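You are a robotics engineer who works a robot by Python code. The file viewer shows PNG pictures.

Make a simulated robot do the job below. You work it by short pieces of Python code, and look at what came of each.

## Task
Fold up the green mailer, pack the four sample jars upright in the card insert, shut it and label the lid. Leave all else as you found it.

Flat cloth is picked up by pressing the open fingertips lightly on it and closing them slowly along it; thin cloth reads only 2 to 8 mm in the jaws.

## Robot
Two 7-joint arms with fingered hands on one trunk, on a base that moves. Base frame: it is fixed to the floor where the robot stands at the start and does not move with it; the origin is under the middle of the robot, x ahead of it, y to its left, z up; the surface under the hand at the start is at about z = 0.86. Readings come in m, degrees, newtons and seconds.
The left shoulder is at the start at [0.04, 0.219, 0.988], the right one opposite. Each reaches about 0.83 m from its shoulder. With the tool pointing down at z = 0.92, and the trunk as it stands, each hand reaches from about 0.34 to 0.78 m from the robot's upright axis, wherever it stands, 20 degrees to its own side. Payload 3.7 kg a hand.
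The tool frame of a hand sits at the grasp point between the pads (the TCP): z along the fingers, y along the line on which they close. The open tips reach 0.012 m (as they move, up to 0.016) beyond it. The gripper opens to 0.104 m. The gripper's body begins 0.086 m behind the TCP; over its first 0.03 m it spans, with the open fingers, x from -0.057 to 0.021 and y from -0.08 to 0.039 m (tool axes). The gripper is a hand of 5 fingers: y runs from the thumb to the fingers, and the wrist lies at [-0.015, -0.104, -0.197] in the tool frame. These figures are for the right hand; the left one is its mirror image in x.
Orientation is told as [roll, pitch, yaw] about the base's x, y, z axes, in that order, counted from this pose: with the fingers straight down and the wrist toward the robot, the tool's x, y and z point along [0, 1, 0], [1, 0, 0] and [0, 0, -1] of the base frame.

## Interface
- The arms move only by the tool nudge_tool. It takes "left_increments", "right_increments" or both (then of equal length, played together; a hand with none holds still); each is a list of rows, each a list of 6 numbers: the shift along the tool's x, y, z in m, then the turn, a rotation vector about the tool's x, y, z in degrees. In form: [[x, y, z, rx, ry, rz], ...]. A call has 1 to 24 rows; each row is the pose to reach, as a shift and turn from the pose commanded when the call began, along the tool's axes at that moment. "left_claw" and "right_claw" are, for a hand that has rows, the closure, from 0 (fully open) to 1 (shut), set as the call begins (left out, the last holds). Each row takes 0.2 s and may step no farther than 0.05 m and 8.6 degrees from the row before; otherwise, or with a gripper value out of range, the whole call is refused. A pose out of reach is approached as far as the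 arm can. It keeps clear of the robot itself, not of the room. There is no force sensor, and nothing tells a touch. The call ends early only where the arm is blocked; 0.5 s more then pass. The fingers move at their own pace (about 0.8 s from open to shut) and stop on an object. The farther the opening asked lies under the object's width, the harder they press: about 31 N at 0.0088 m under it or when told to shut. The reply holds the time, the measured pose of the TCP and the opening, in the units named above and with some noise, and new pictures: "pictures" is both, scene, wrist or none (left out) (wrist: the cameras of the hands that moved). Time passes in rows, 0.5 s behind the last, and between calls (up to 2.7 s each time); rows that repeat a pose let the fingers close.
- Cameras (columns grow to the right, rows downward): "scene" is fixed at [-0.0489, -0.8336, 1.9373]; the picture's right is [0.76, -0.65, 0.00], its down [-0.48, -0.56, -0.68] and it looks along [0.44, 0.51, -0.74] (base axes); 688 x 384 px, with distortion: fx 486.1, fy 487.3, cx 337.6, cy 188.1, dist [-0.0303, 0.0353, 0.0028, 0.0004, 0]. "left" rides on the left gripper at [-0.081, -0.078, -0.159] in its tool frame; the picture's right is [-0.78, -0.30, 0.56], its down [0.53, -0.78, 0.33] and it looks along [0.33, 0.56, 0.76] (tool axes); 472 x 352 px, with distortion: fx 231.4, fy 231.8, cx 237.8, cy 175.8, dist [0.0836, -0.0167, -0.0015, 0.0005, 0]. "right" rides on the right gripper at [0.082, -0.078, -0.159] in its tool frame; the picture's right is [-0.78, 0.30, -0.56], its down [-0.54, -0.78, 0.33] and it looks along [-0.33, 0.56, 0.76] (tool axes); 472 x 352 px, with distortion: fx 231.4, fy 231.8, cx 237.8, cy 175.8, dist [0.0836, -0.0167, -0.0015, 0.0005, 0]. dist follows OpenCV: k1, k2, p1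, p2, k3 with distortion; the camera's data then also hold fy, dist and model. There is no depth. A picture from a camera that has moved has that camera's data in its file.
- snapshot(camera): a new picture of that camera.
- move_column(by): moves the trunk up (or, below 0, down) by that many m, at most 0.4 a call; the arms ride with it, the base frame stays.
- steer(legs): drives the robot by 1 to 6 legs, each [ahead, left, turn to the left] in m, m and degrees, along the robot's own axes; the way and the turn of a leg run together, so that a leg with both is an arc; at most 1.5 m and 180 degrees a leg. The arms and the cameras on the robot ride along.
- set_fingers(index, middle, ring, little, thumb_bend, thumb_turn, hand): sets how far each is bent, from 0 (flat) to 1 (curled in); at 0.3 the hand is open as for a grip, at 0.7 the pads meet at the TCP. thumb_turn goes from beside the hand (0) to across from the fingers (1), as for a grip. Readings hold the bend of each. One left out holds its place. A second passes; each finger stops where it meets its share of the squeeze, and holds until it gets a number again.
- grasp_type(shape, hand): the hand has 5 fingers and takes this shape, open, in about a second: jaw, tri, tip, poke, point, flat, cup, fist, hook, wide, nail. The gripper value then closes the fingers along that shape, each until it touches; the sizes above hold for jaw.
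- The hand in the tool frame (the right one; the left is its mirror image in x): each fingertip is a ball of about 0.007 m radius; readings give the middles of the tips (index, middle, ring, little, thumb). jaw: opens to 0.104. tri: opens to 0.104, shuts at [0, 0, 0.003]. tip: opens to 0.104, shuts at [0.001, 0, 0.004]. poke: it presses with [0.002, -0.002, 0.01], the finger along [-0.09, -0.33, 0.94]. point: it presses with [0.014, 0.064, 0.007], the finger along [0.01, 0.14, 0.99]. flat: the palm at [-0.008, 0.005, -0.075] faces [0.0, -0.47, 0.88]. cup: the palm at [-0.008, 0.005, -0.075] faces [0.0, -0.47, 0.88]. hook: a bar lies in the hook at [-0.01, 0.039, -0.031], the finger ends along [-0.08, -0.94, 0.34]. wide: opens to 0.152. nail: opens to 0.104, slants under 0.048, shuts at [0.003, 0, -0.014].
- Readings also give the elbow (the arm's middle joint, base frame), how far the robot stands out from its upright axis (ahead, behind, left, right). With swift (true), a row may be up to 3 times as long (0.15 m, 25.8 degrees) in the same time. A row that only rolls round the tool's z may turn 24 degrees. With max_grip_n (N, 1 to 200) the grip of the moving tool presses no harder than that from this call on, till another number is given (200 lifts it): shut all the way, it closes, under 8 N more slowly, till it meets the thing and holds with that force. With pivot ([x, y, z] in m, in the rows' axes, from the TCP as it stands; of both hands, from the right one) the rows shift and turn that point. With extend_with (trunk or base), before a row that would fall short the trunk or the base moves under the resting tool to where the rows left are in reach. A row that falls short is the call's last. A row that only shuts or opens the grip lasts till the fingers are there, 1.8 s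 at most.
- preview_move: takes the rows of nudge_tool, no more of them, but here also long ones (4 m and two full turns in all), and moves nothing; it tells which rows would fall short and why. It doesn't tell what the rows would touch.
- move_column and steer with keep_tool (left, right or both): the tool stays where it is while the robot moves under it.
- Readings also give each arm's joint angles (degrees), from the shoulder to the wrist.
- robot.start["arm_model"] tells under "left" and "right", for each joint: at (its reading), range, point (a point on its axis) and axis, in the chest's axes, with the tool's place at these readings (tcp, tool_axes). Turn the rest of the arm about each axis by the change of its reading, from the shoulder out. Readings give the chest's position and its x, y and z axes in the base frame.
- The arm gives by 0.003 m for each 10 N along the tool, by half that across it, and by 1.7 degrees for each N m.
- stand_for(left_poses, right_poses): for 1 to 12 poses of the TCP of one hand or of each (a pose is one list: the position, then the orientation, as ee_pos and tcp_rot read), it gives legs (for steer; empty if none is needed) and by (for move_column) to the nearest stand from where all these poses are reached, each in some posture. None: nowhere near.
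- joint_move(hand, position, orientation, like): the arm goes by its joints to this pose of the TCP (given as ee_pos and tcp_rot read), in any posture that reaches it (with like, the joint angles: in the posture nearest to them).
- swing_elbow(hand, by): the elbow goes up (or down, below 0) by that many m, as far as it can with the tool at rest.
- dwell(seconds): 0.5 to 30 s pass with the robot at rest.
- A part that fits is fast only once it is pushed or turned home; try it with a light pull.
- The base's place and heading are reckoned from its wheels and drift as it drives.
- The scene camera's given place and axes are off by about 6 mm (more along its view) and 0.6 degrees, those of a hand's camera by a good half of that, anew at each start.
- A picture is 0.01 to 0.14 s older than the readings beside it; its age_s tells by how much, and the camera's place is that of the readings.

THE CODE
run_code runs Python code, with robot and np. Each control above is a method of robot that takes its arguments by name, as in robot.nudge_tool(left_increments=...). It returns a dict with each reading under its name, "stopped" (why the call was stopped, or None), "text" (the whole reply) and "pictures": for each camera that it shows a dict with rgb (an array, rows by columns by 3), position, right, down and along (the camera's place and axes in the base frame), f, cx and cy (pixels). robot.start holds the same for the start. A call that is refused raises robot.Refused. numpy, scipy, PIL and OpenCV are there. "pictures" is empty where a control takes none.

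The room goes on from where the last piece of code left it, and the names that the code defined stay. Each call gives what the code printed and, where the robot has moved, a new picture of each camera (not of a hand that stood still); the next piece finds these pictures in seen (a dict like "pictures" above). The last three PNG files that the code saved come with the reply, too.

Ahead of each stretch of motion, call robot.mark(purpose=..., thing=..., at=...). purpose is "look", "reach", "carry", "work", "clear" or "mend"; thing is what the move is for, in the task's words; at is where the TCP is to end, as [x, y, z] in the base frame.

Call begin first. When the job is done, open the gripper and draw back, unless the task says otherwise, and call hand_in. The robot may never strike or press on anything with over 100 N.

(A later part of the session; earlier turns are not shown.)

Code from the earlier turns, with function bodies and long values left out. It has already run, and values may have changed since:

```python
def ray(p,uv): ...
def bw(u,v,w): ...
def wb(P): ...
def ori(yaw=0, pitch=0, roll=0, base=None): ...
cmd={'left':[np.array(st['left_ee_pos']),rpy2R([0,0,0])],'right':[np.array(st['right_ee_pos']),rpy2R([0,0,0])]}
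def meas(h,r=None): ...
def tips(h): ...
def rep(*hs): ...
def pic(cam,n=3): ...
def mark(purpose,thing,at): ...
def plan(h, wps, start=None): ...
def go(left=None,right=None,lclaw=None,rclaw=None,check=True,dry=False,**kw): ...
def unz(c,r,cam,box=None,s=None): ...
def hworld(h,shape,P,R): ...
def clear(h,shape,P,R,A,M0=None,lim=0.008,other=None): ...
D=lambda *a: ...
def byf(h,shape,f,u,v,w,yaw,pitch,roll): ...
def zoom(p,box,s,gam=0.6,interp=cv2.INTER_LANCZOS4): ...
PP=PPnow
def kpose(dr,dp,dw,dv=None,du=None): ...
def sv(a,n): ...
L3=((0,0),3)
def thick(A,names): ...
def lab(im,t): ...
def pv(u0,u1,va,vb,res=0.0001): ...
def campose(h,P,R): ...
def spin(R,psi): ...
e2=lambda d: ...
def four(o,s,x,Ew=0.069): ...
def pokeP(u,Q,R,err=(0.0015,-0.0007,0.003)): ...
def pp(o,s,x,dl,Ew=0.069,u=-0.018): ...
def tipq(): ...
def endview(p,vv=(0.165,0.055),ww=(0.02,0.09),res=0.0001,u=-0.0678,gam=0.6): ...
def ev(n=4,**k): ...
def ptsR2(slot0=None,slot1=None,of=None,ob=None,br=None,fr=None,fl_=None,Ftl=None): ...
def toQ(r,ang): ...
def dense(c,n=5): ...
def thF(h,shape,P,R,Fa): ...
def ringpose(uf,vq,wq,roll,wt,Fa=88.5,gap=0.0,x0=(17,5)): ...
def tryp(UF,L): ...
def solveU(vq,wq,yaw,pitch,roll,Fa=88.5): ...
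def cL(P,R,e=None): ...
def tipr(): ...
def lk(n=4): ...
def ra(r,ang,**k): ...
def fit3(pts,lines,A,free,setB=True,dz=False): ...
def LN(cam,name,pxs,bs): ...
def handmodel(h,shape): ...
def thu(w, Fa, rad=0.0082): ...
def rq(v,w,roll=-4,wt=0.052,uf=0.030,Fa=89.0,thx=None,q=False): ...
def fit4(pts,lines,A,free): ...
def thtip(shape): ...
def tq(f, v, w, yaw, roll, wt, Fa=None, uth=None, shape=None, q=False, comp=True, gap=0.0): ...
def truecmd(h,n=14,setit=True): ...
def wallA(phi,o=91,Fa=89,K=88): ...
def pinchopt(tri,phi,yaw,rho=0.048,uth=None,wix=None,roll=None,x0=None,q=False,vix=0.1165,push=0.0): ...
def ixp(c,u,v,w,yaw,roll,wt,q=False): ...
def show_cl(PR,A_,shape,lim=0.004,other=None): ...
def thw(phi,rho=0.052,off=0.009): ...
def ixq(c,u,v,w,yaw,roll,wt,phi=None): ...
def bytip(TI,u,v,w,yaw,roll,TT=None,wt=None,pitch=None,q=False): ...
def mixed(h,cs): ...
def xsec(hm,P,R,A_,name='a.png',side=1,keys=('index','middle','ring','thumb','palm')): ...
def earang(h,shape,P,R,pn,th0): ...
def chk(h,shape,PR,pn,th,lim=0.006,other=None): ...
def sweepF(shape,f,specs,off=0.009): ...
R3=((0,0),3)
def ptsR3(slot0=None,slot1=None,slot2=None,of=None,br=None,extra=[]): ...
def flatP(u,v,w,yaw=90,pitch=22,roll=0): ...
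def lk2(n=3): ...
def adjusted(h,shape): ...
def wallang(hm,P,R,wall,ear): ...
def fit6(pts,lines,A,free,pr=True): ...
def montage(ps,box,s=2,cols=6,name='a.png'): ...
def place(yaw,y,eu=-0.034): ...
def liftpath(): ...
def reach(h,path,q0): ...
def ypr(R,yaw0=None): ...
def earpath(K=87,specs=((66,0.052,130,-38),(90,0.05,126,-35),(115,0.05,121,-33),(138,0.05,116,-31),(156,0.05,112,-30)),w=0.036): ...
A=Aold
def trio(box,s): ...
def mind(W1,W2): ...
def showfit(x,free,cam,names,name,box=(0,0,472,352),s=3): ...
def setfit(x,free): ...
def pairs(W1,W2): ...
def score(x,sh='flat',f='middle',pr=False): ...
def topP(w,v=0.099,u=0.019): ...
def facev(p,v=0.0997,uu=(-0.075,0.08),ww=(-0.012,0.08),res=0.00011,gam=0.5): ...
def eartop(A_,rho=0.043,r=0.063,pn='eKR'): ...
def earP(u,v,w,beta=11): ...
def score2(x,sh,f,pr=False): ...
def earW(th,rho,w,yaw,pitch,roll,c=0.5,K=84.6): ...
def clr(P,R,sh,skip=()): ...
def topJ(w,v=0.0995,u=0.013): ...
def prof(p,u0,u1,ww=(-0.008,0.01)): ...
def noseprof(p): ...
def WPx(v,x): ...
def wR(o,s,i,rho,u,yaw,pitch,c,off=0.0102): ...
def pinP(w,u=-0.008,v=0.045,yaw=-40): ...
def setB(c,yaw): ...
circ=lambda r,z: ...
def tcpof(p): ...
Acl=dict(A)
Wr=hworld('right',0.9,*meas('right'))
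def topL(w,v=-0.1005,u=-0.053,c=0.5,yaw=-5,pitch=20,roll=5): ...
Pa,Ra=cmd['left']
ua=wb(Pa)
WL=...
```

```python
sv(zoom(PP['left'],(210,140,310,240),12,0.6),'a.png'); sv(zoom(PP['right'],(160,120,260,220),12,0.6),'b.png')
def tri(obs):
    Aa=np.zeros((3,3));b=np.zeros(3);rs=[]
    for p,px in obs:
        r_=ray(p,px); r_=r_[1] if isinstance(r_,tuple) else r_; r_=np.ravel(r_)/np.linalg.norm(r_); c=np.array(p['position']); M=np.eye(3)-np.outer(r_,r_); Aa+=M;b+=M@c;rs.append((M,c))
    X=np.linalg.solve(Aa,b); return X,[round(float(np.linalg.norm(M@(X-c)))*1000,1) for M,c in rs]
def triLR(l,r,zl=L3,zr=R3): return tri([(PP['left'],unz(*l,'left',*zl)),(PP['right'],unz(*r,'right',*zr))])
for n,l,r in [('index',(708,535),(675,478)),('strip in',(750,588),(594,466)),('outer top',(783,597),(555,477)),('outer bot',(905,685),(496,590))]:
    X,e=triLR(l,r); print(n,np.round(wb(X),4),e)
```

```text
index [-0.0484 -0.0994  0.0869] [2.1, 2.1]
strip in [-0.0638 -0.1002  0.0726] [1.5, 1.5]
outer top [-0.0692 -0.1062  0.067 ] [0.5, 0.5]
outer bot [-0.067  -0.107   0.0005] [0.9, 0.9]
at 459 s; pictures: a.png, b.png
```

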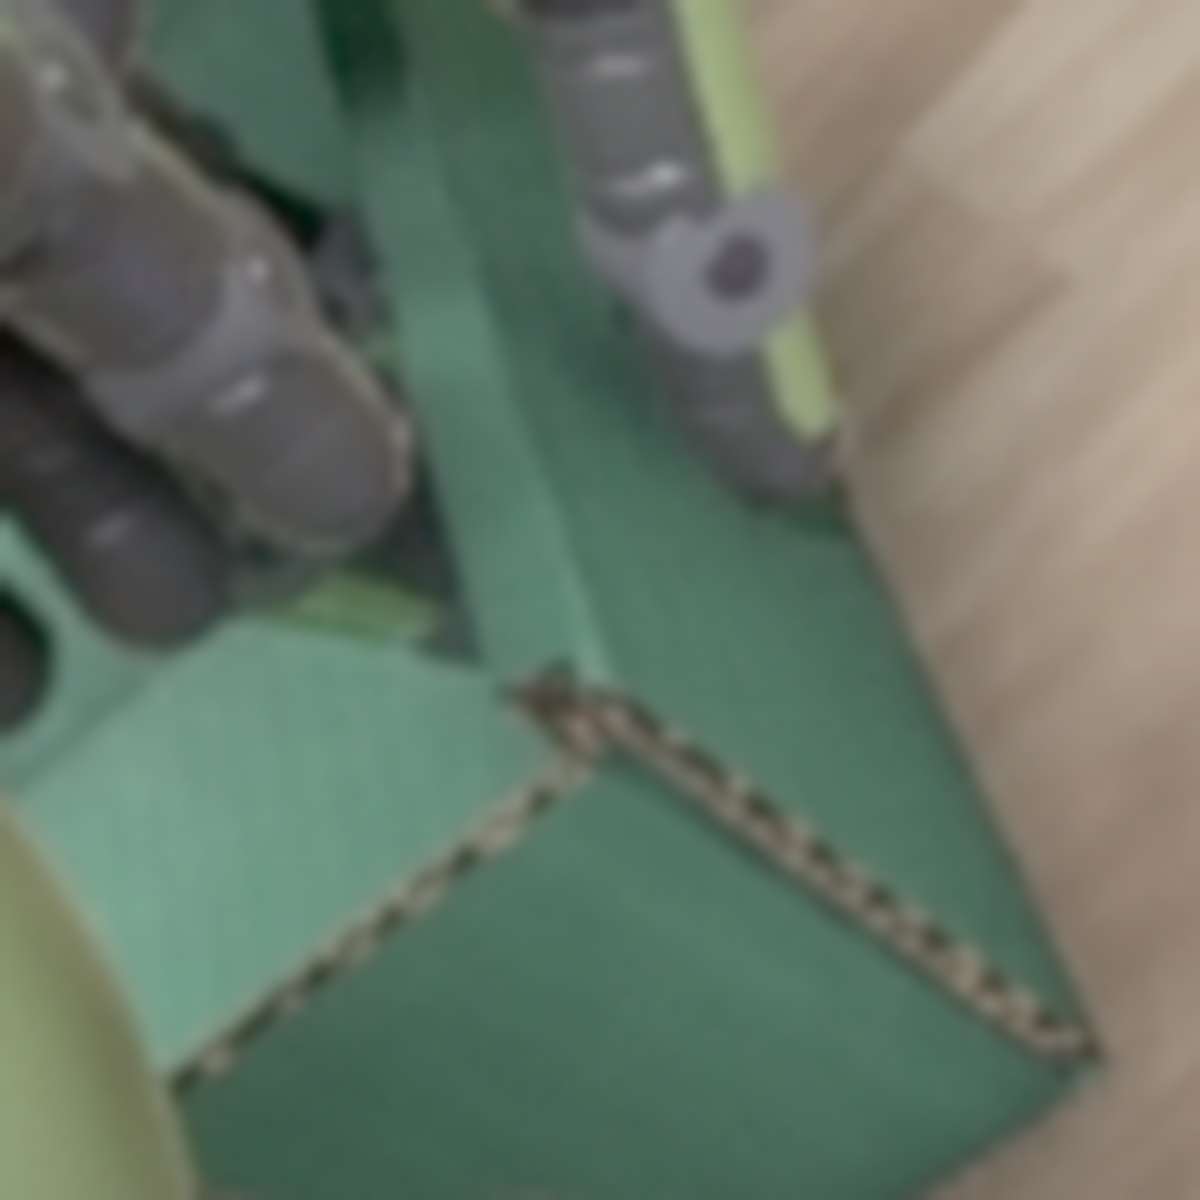

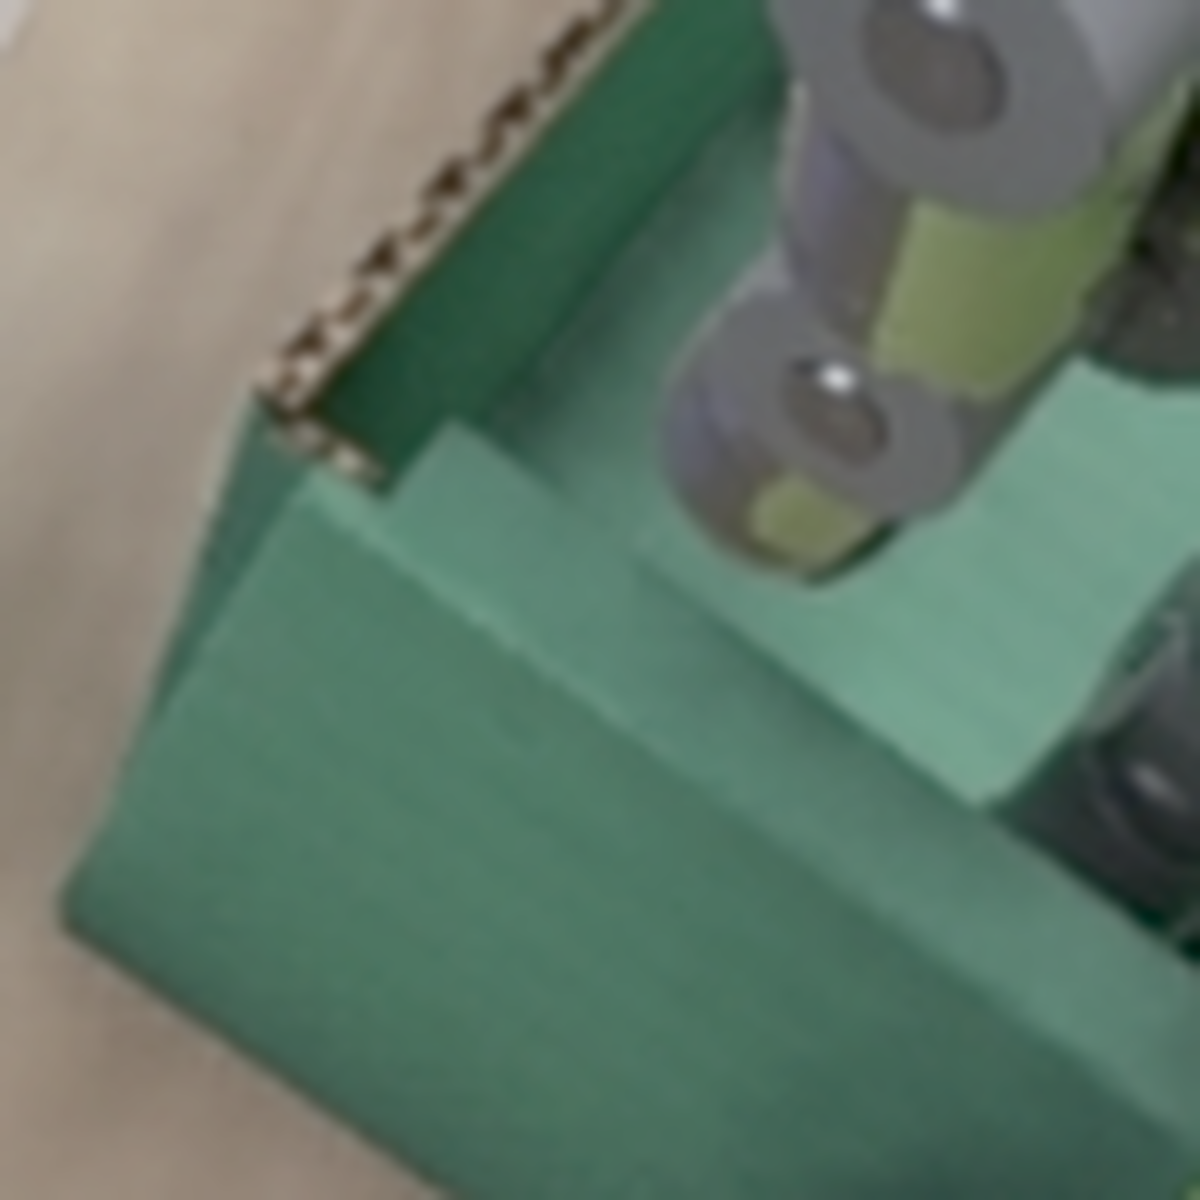

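```python
def topL(w,v=-0.1012,u=-0.050,c=0.5,yaw=-5,pitch=20,roll=5): return byf('left',c,'index',u,v,w,yaw,pitch,roll)
mark('work','top of the right side wall',topL(0.064)[0])
go(left=[(*topL(0.078),1),(*topL(0.064),4)])
rep('right'); print([np.round(wb(t),4).tolist() for t in tips('left')]); print([np.round(wb(t),4).tolist() for t in tips('right')])
def lk3():
    PP['left']=pic('left',3); PP['right']=pic('right',3); PP['scene']=pic('scene',3)
    sv(zoom(PP['left'],(210,140,310,240),12,0.6),'a.png'); sv(zoom(PP['right'],(160,120,260,220),12,0.6),'b.png')
lk3()
```

```text
left tcp [0.4236 0.0377 0.929 ] box [-0.0815 -0.0927  0.0679] err mm [0.6 0.2 8.9] deg [-0.3 -1.8 -0.1] gap 0.0532 bend [0.49, 0.5, 0.5, 0.5, 0.5, 1.0] q [ 66  32 -73 122  19 -82  63]
right tcp [ 0.4847 -0.0029  0.8934] box [-0.0093 -0.1055  0.0323] err mm [-2.4  3.6  6.8] deg [ 0.7 -0.1  0.1] gap 0.0088 bend [0.67, 0.69, 0.7, 0.7, 0.67, 1.0] q [ 75   8 -58  47  92 -82 -50]
[[-0.0471, -0.0996, 0.0772], [-0.0484, -0.0837, 0.0777], [-0.0487, -0.0688, 0.0816], [-0.0509, -0.0543, 0.0956], [-0.1119, -0.0899, 0.0525]]
[[-0.012, -0.0952, 0.0299], [-0.0011, -0.0947, 0.0289], [0.017, -0.0926, 0.0293], [0.0319, -0.0897, 0.0392], [-0.0071, -0.1125, 0.0309]]
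at 460 s; pictures: scene, left, a.png, b.png
```

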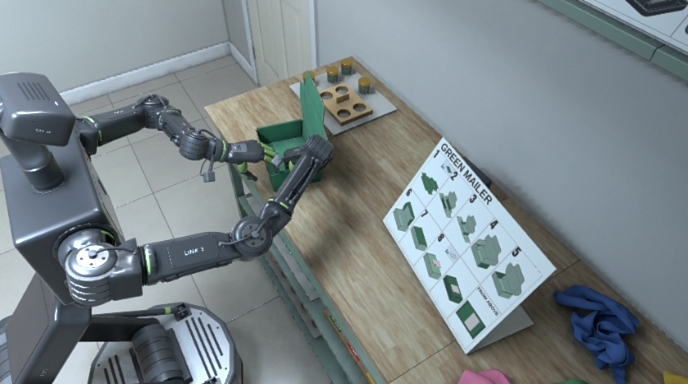

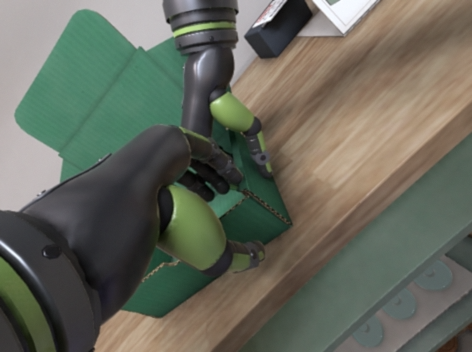

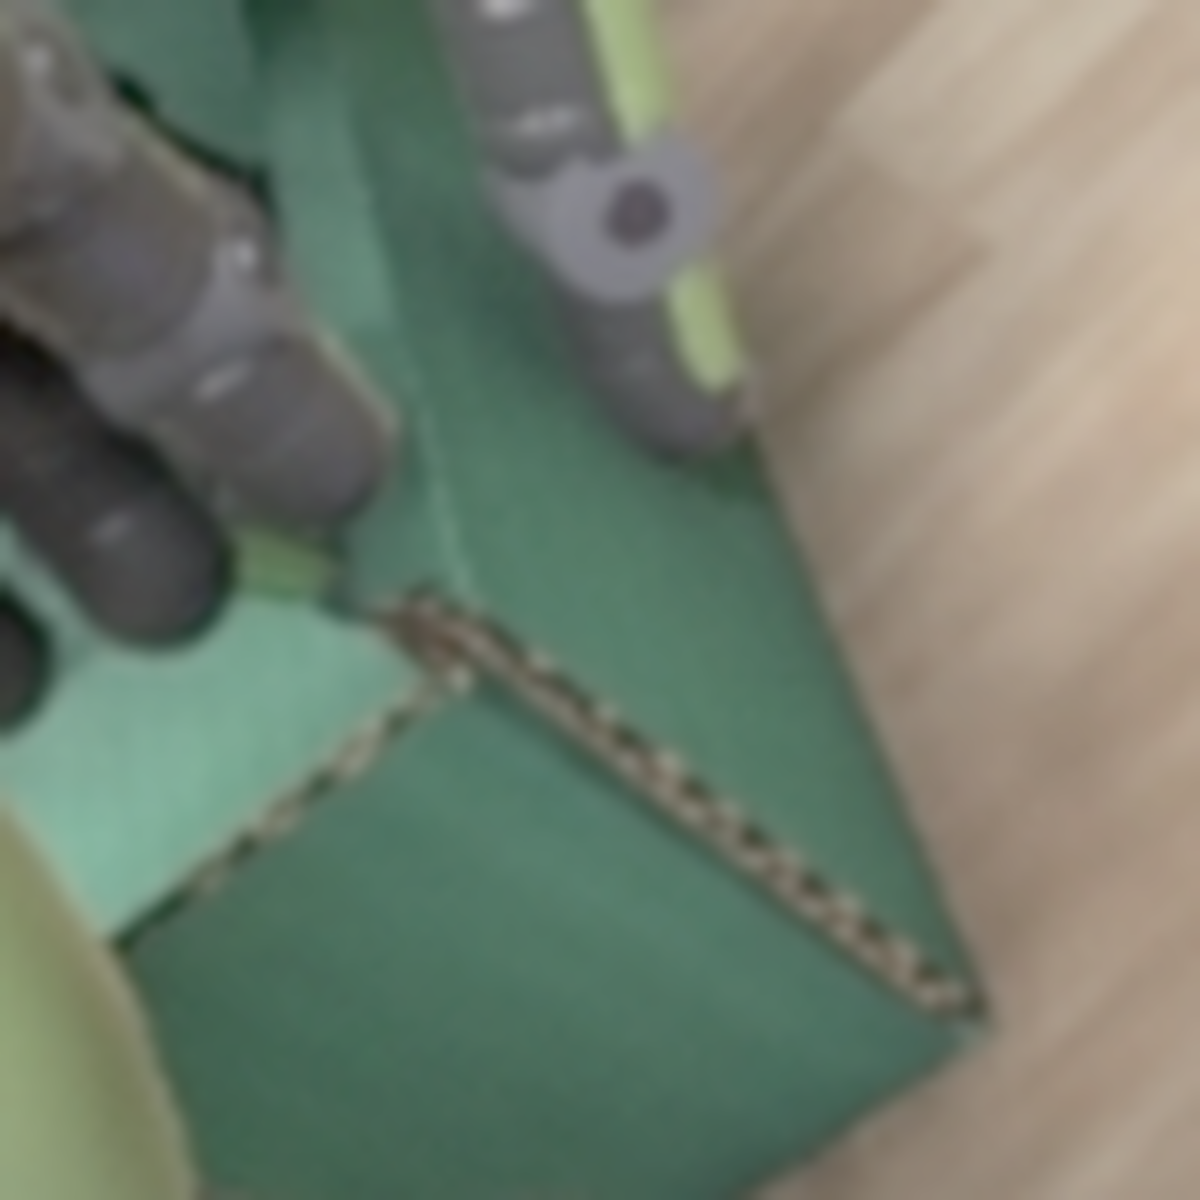

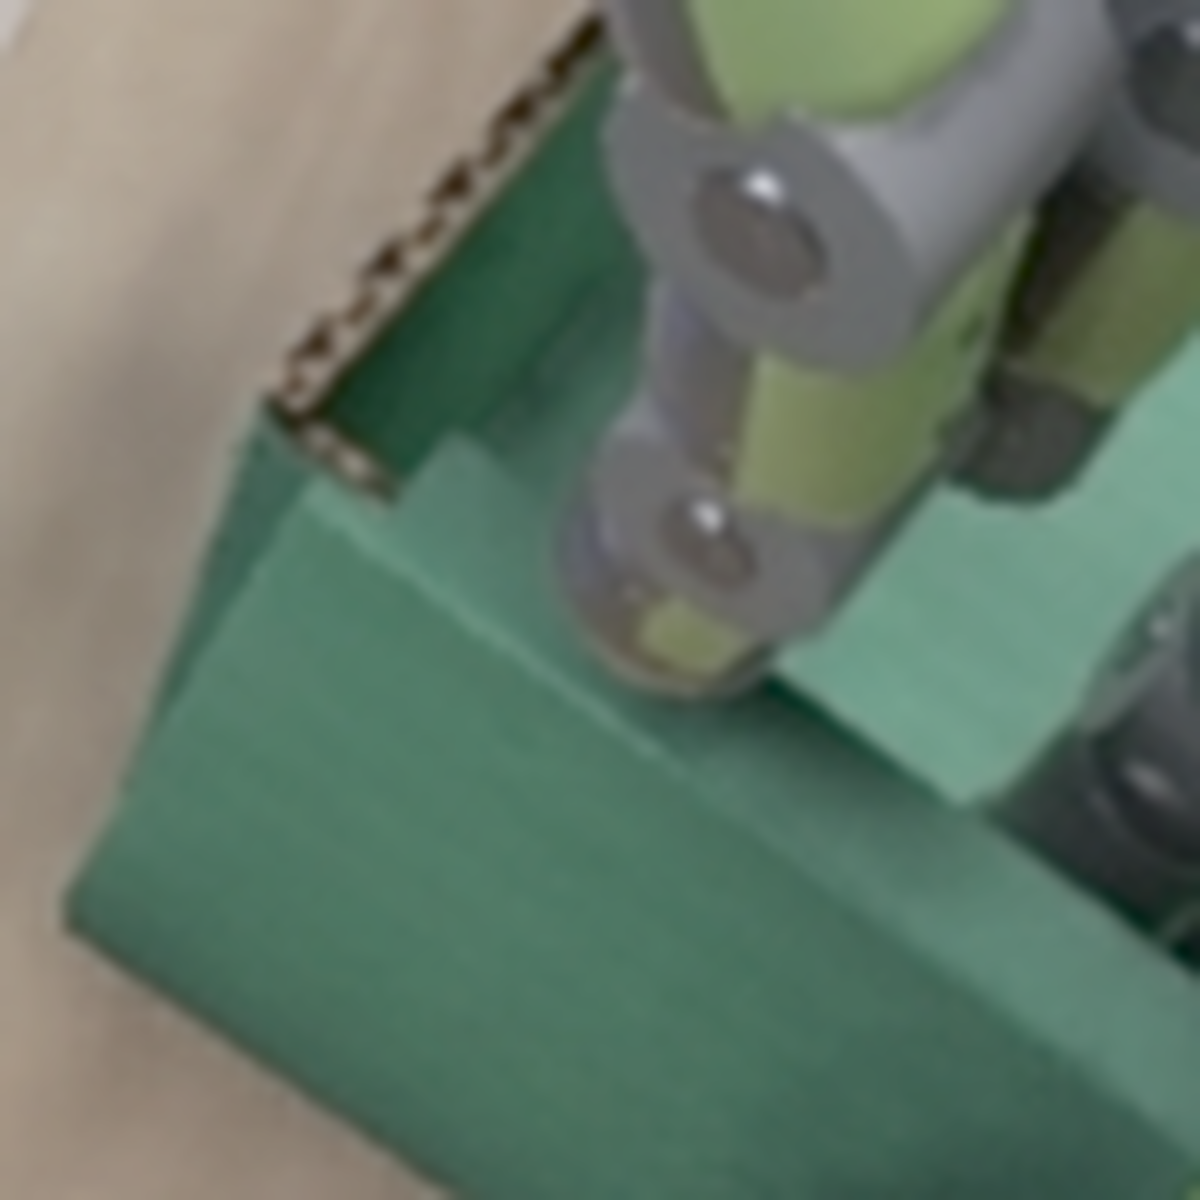

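```python
go(left=[(*topL(0.0585,v=-0.1015),3)])
print([np.round(wb(t),4).tolist() for t in tips('left')][:1])
Pr,Rr=cmd['right']; P2=Pr+D(-0.0012,0.0012,0.0035)
go(right=[(P2,Rr,1),(P2,Rr,3)],rclaw=1.0,max_grip_n=9)
rep('left'); print([np.round(wb(t),4).tolist() for t in tips('left')][:1]); print([np.round(wb(t),4).tolist() for t in tips('right')])
lk3()
```

```text
left tcp [0.4244 0.0381 0.9286] box [-0.0809 -0.092   0.0675] err mm [ 1.2  1.2 14. ] deg [-0.5 -2.6  0. ] gap 0.0532 bend [0.49, 0.5, 0.5, 0.5, 0.5, 1.0] q [ 65  32 -73 122  18 -81  64]
[[-0.0475, -0.1006, 0.0765]]
right tcp [ 0.4857 -0.0032  0.8936] box [-0.0083 -0.1054  0.0325] err mm [-0.2  2.5  3.5] deg [ 0.1 -0.1 -0.2] gap 0.0099 bend [0.66, 0.68, 0.7, 0.7, 0.67, 1.0] q [ 75   8 -58  47  92 -82 -49]
left tcp [0.4246 0.0364 0.9284] box [-0.0801 -0.0935  0.0673] err mm [ 2.1 -0.3 13.8] deg [-0.6 -2.9 -0.2] gap 0.0527 bend [0.5, 0.5, 0.5, 0.5, 0.5, 1.0] q [ 65  32 -73 122  18 -81  64]
[[-0.0484, -0.1013, 0.0759]]
[[-0.0172, -0.0945, 0.029], [0.0006, -0.0932, 0.0277], [0.0173, -0.0941, 0.0308], [0.0334, -0.09, 0.039], [-0.0059, -0.1149, 0.03]]
at 462 s; pictures: scene, a.png, b.png
```

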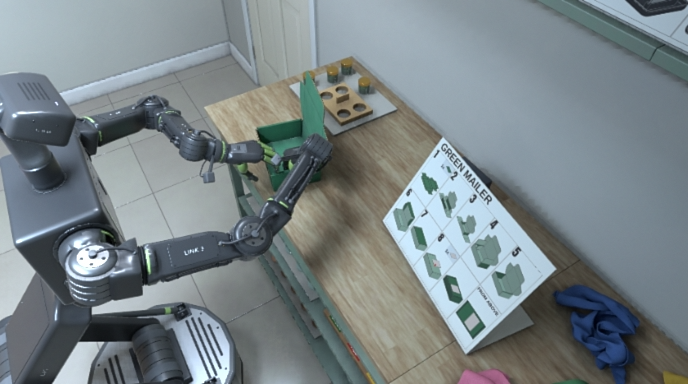

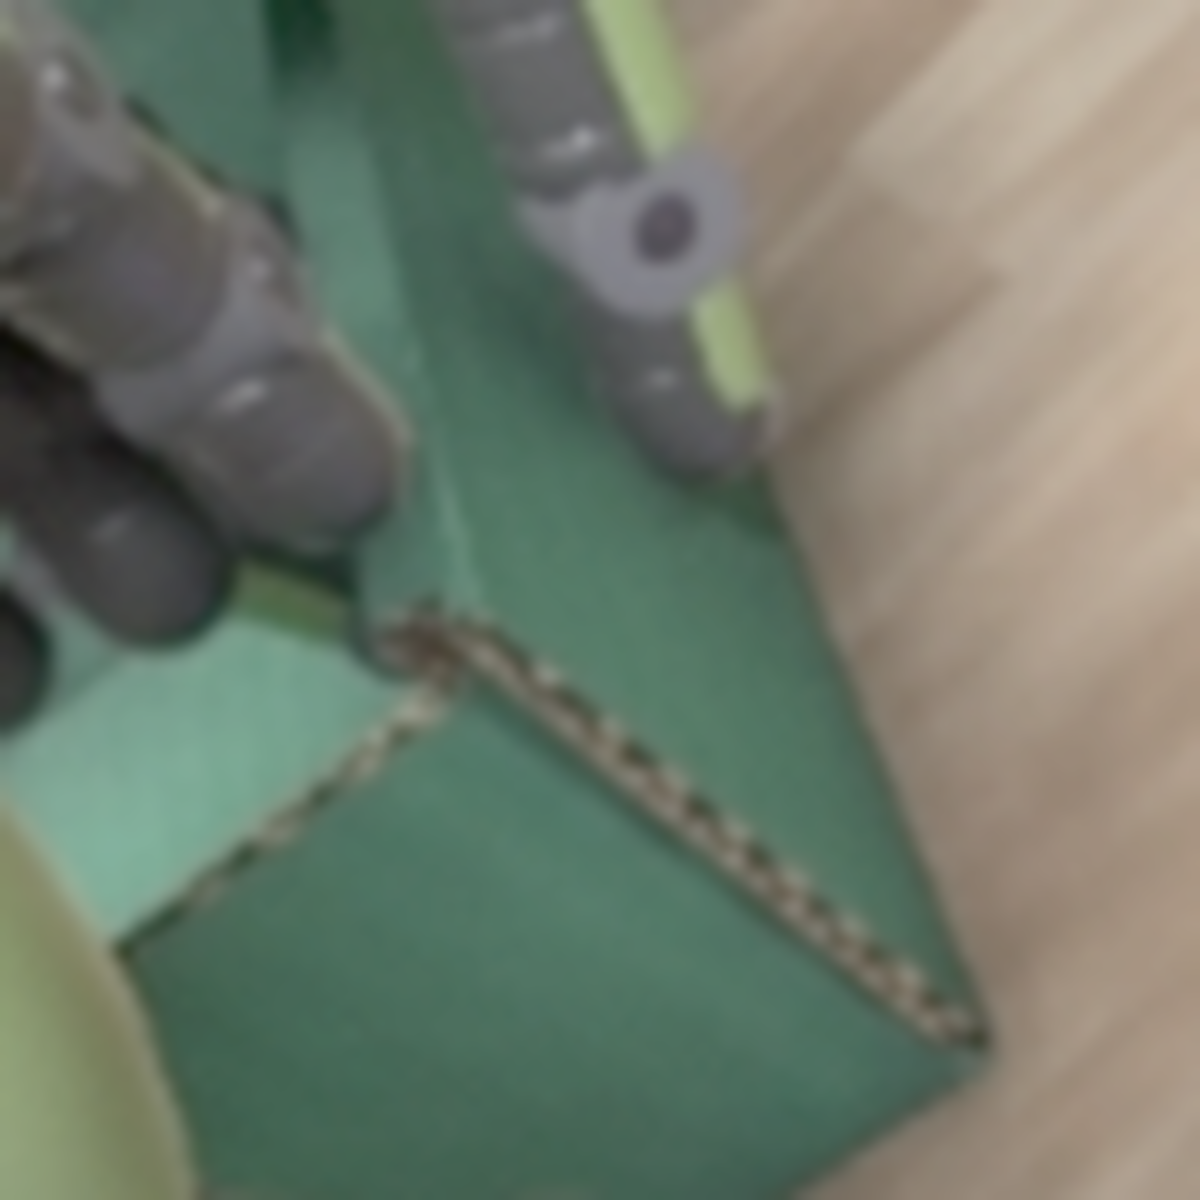

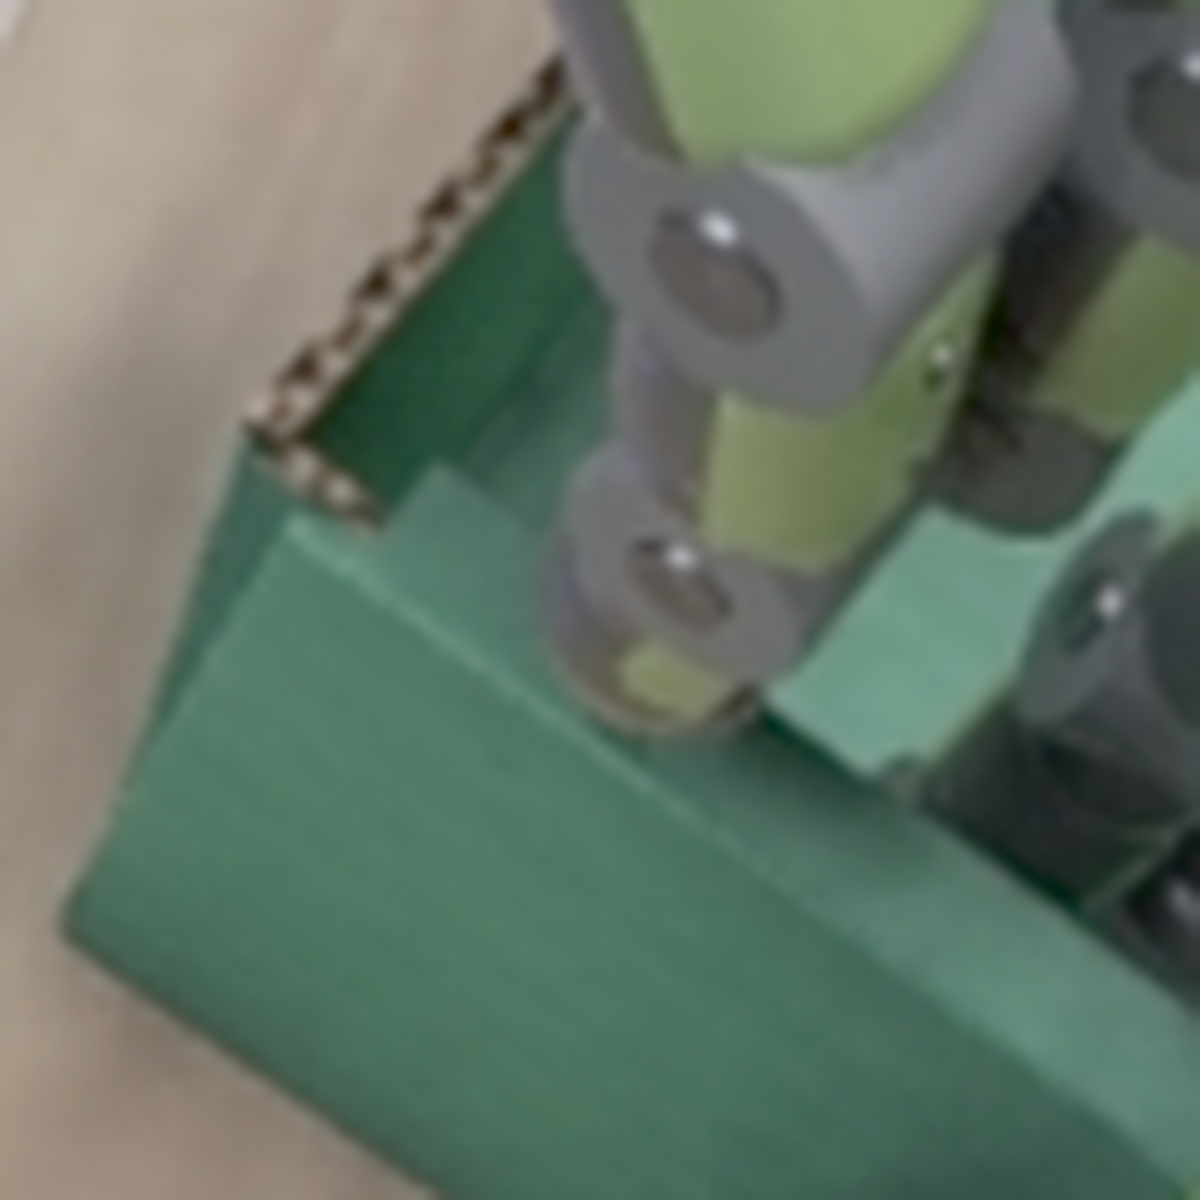

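```python
Pm,Rm=meas('right'); P2=Pm+D(0,0.0005,0)
go(right=[(P2,cmd['right'][1],1),(P2,cmd['right'][1],2)],rclaw=0.76,max_grip_n=200)
rep('left'); print([np.round(wb(t),4).tolist() for t in tips('left')][:1]); print([np.round(wb(t),4).tolist() for t in tips('right')])
lk3()
```

```text
right tcp [ 0.4862 -0.0031  0.8936] box [-0.0078 -0.1051  0.0325] err mm [ 0.4 -0.2  0. ] deg [-0.   0.1 -0.1] gap 0.0231 bend [0.61, 0.61, 0.61, 0.61, 0.61, 1.0] q [ 75   7 -58  46  92 -82 -50]
left tcp [0.4246 0.0362 0.9285] box [-0.08   -0.0937  0.0674] err mm [ 2.2 -0.5 13.9] deg [-0.7 -2.8 -0.2] gap 0.052 bend [0.5, 0.5, 0.5, 0.5, 0.5, 1.0] q [ 65  32 -73 122  18 -81  64]
[[-0.0478, -0.1024, 0.0761]]
[[-0.0168, -0.0873, 0.0297], [0.0, -0.0848, 0.0271], [0.0155, -0.081, 0.0297], [0.033, -0.0773, 0.0383], [-0.0048, -0.1244, 0.0287]]
at 464 s; pictures: scene, right, a.png, b.png
```

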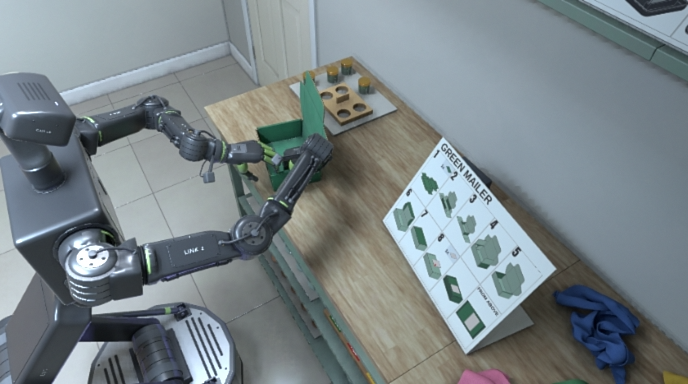

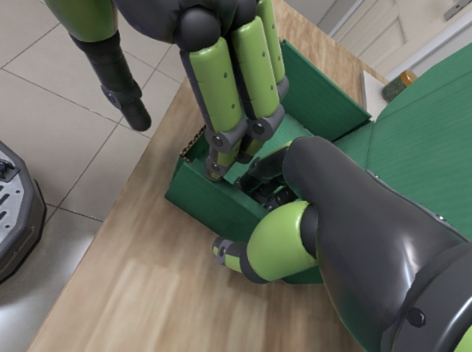

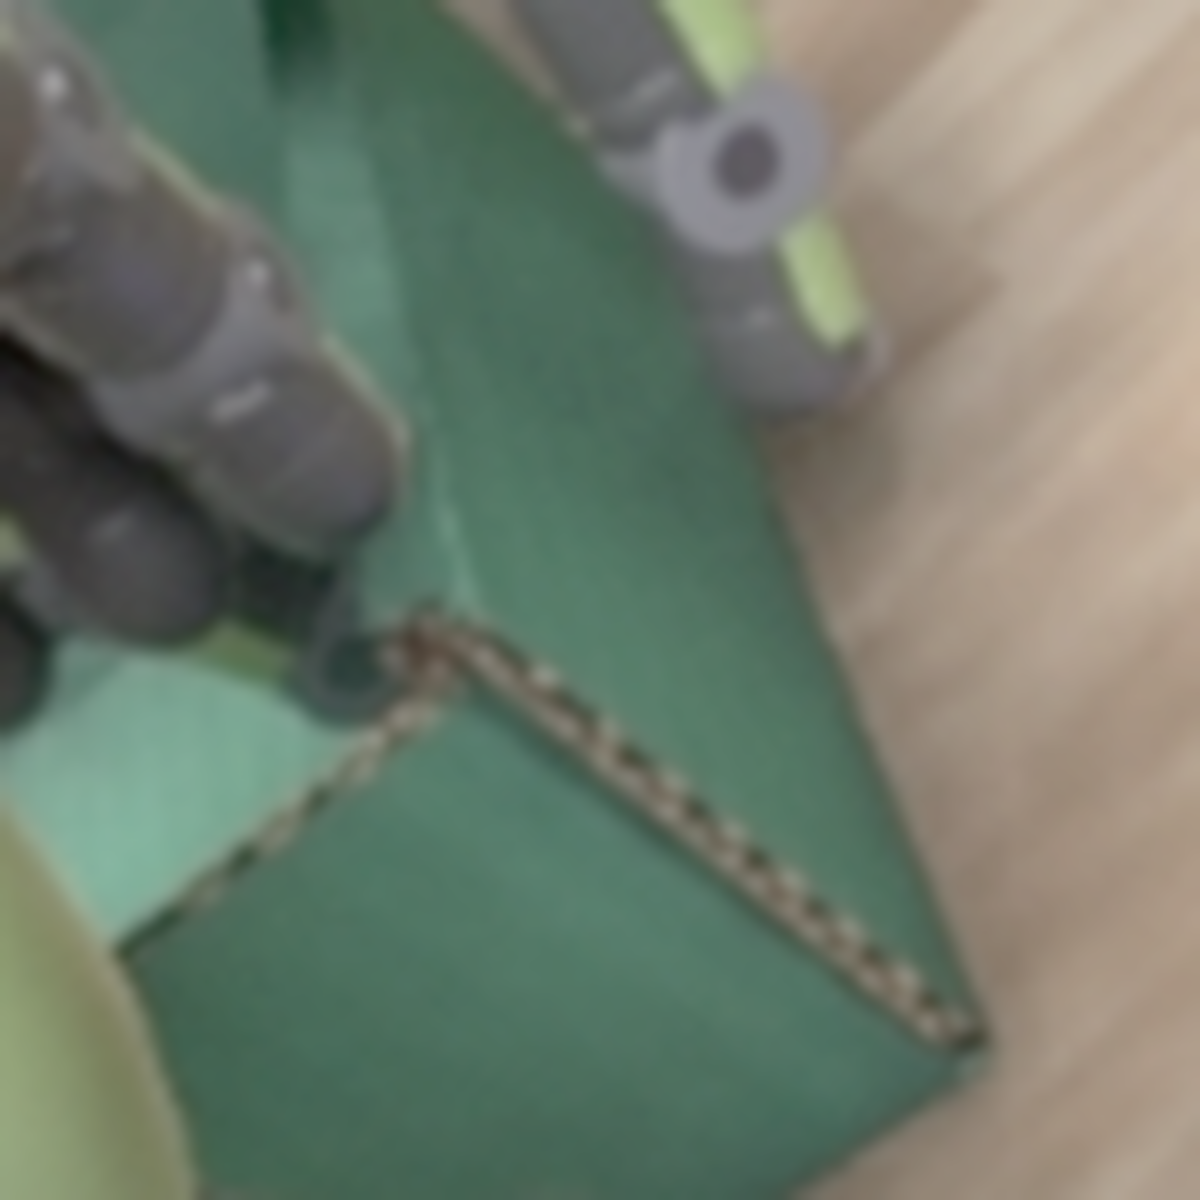

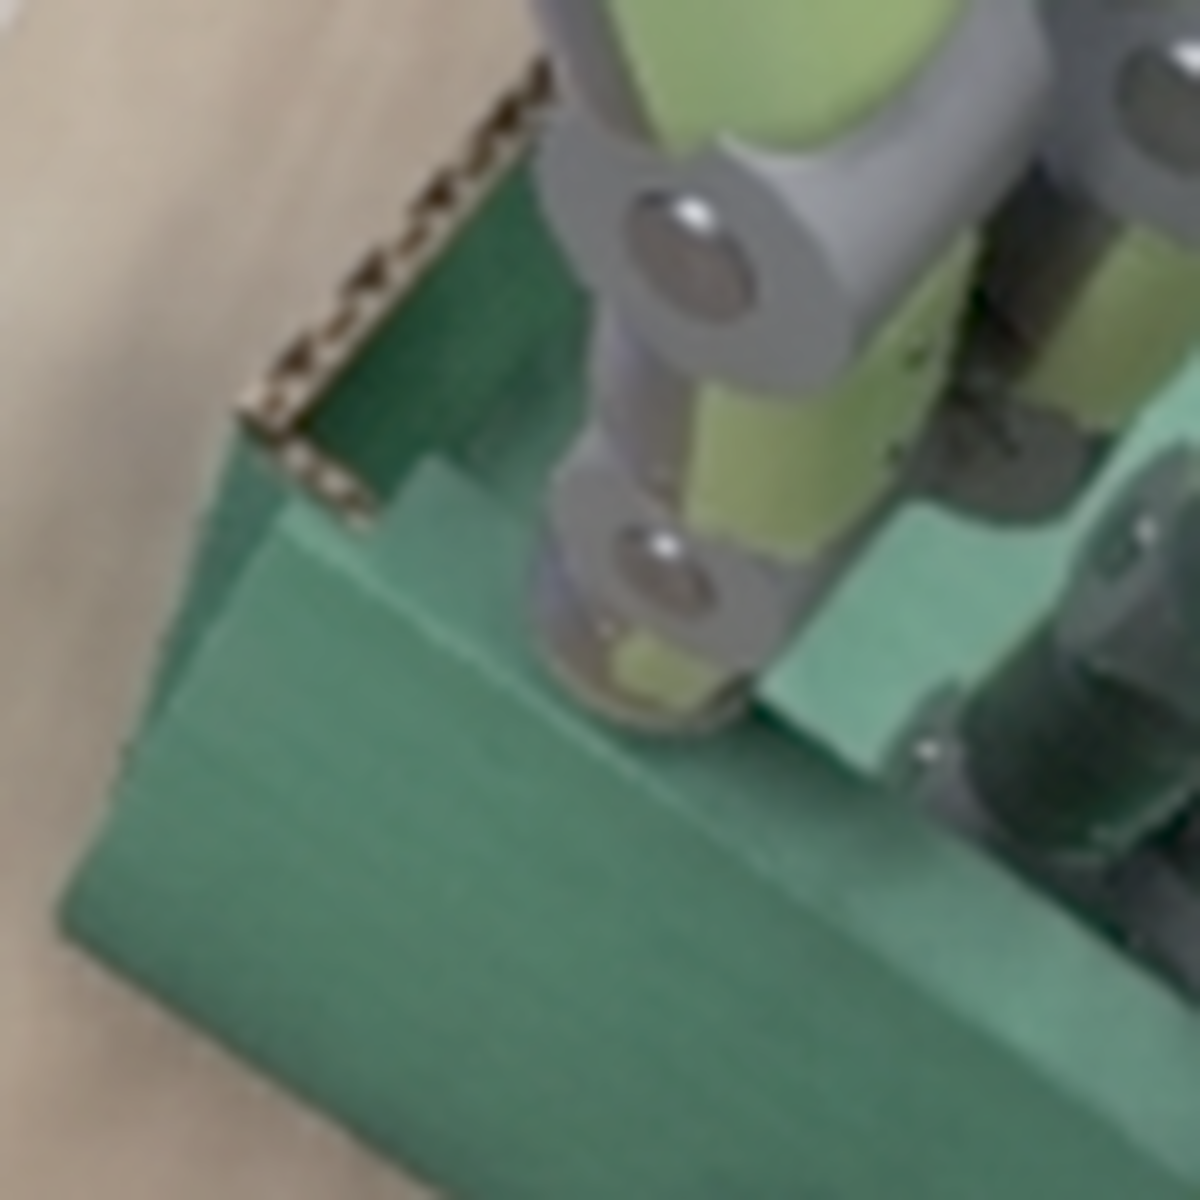

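```python
go(left=[(*topL(0.058,v=-0.0995),2),(*topL(0.070,v=-0.0995),2),(*topL(0.084,v=-0.100),2)])
rep('right'); print([np.round(wb(t),4).tolist() for t in tips('left')][:1]); print([np.round(wb(t),4).tolist() for t in tips('right')])
lk3()
```

```text
left tcp [0.4236 0.0394 0.9393] box [-0.0822 -0.0912  0.0782] err mm [-0.   0.5 -0.8] deg [ 0.1 -0.2 -0. ] gap 0.0516 bend [0.5, 0.5, 0.5, 0.5, 0.5, 1.0] q [ 67  31 -71 122  23 -84  62]
right tcp [ 0.4885 -0.0023  0.893 ] box [-0.006  -0.1035  0.0319] err mm [ 2.2  1.4 -0.6] deg [-0.   0.2 -0.1] gap 0.0231 bend [0.61, 0.61, 0.61, 0.61, 0.61, 1.0] q [ 75   8 -58  47  92 -82 -49]
[[-0.0514, -0.0999, 0.0857]]
[[-0.015, -0.0857, 0.0291], [0.0018, -0.0831, 0.0265], [0.0172, -0.0794, 0.0291], [0.0348, -0.0757, 0.0376], [-0.003, -0.1227, 0.0281]]
at 466 s; pictures: scene, left, a.png, b.png
```

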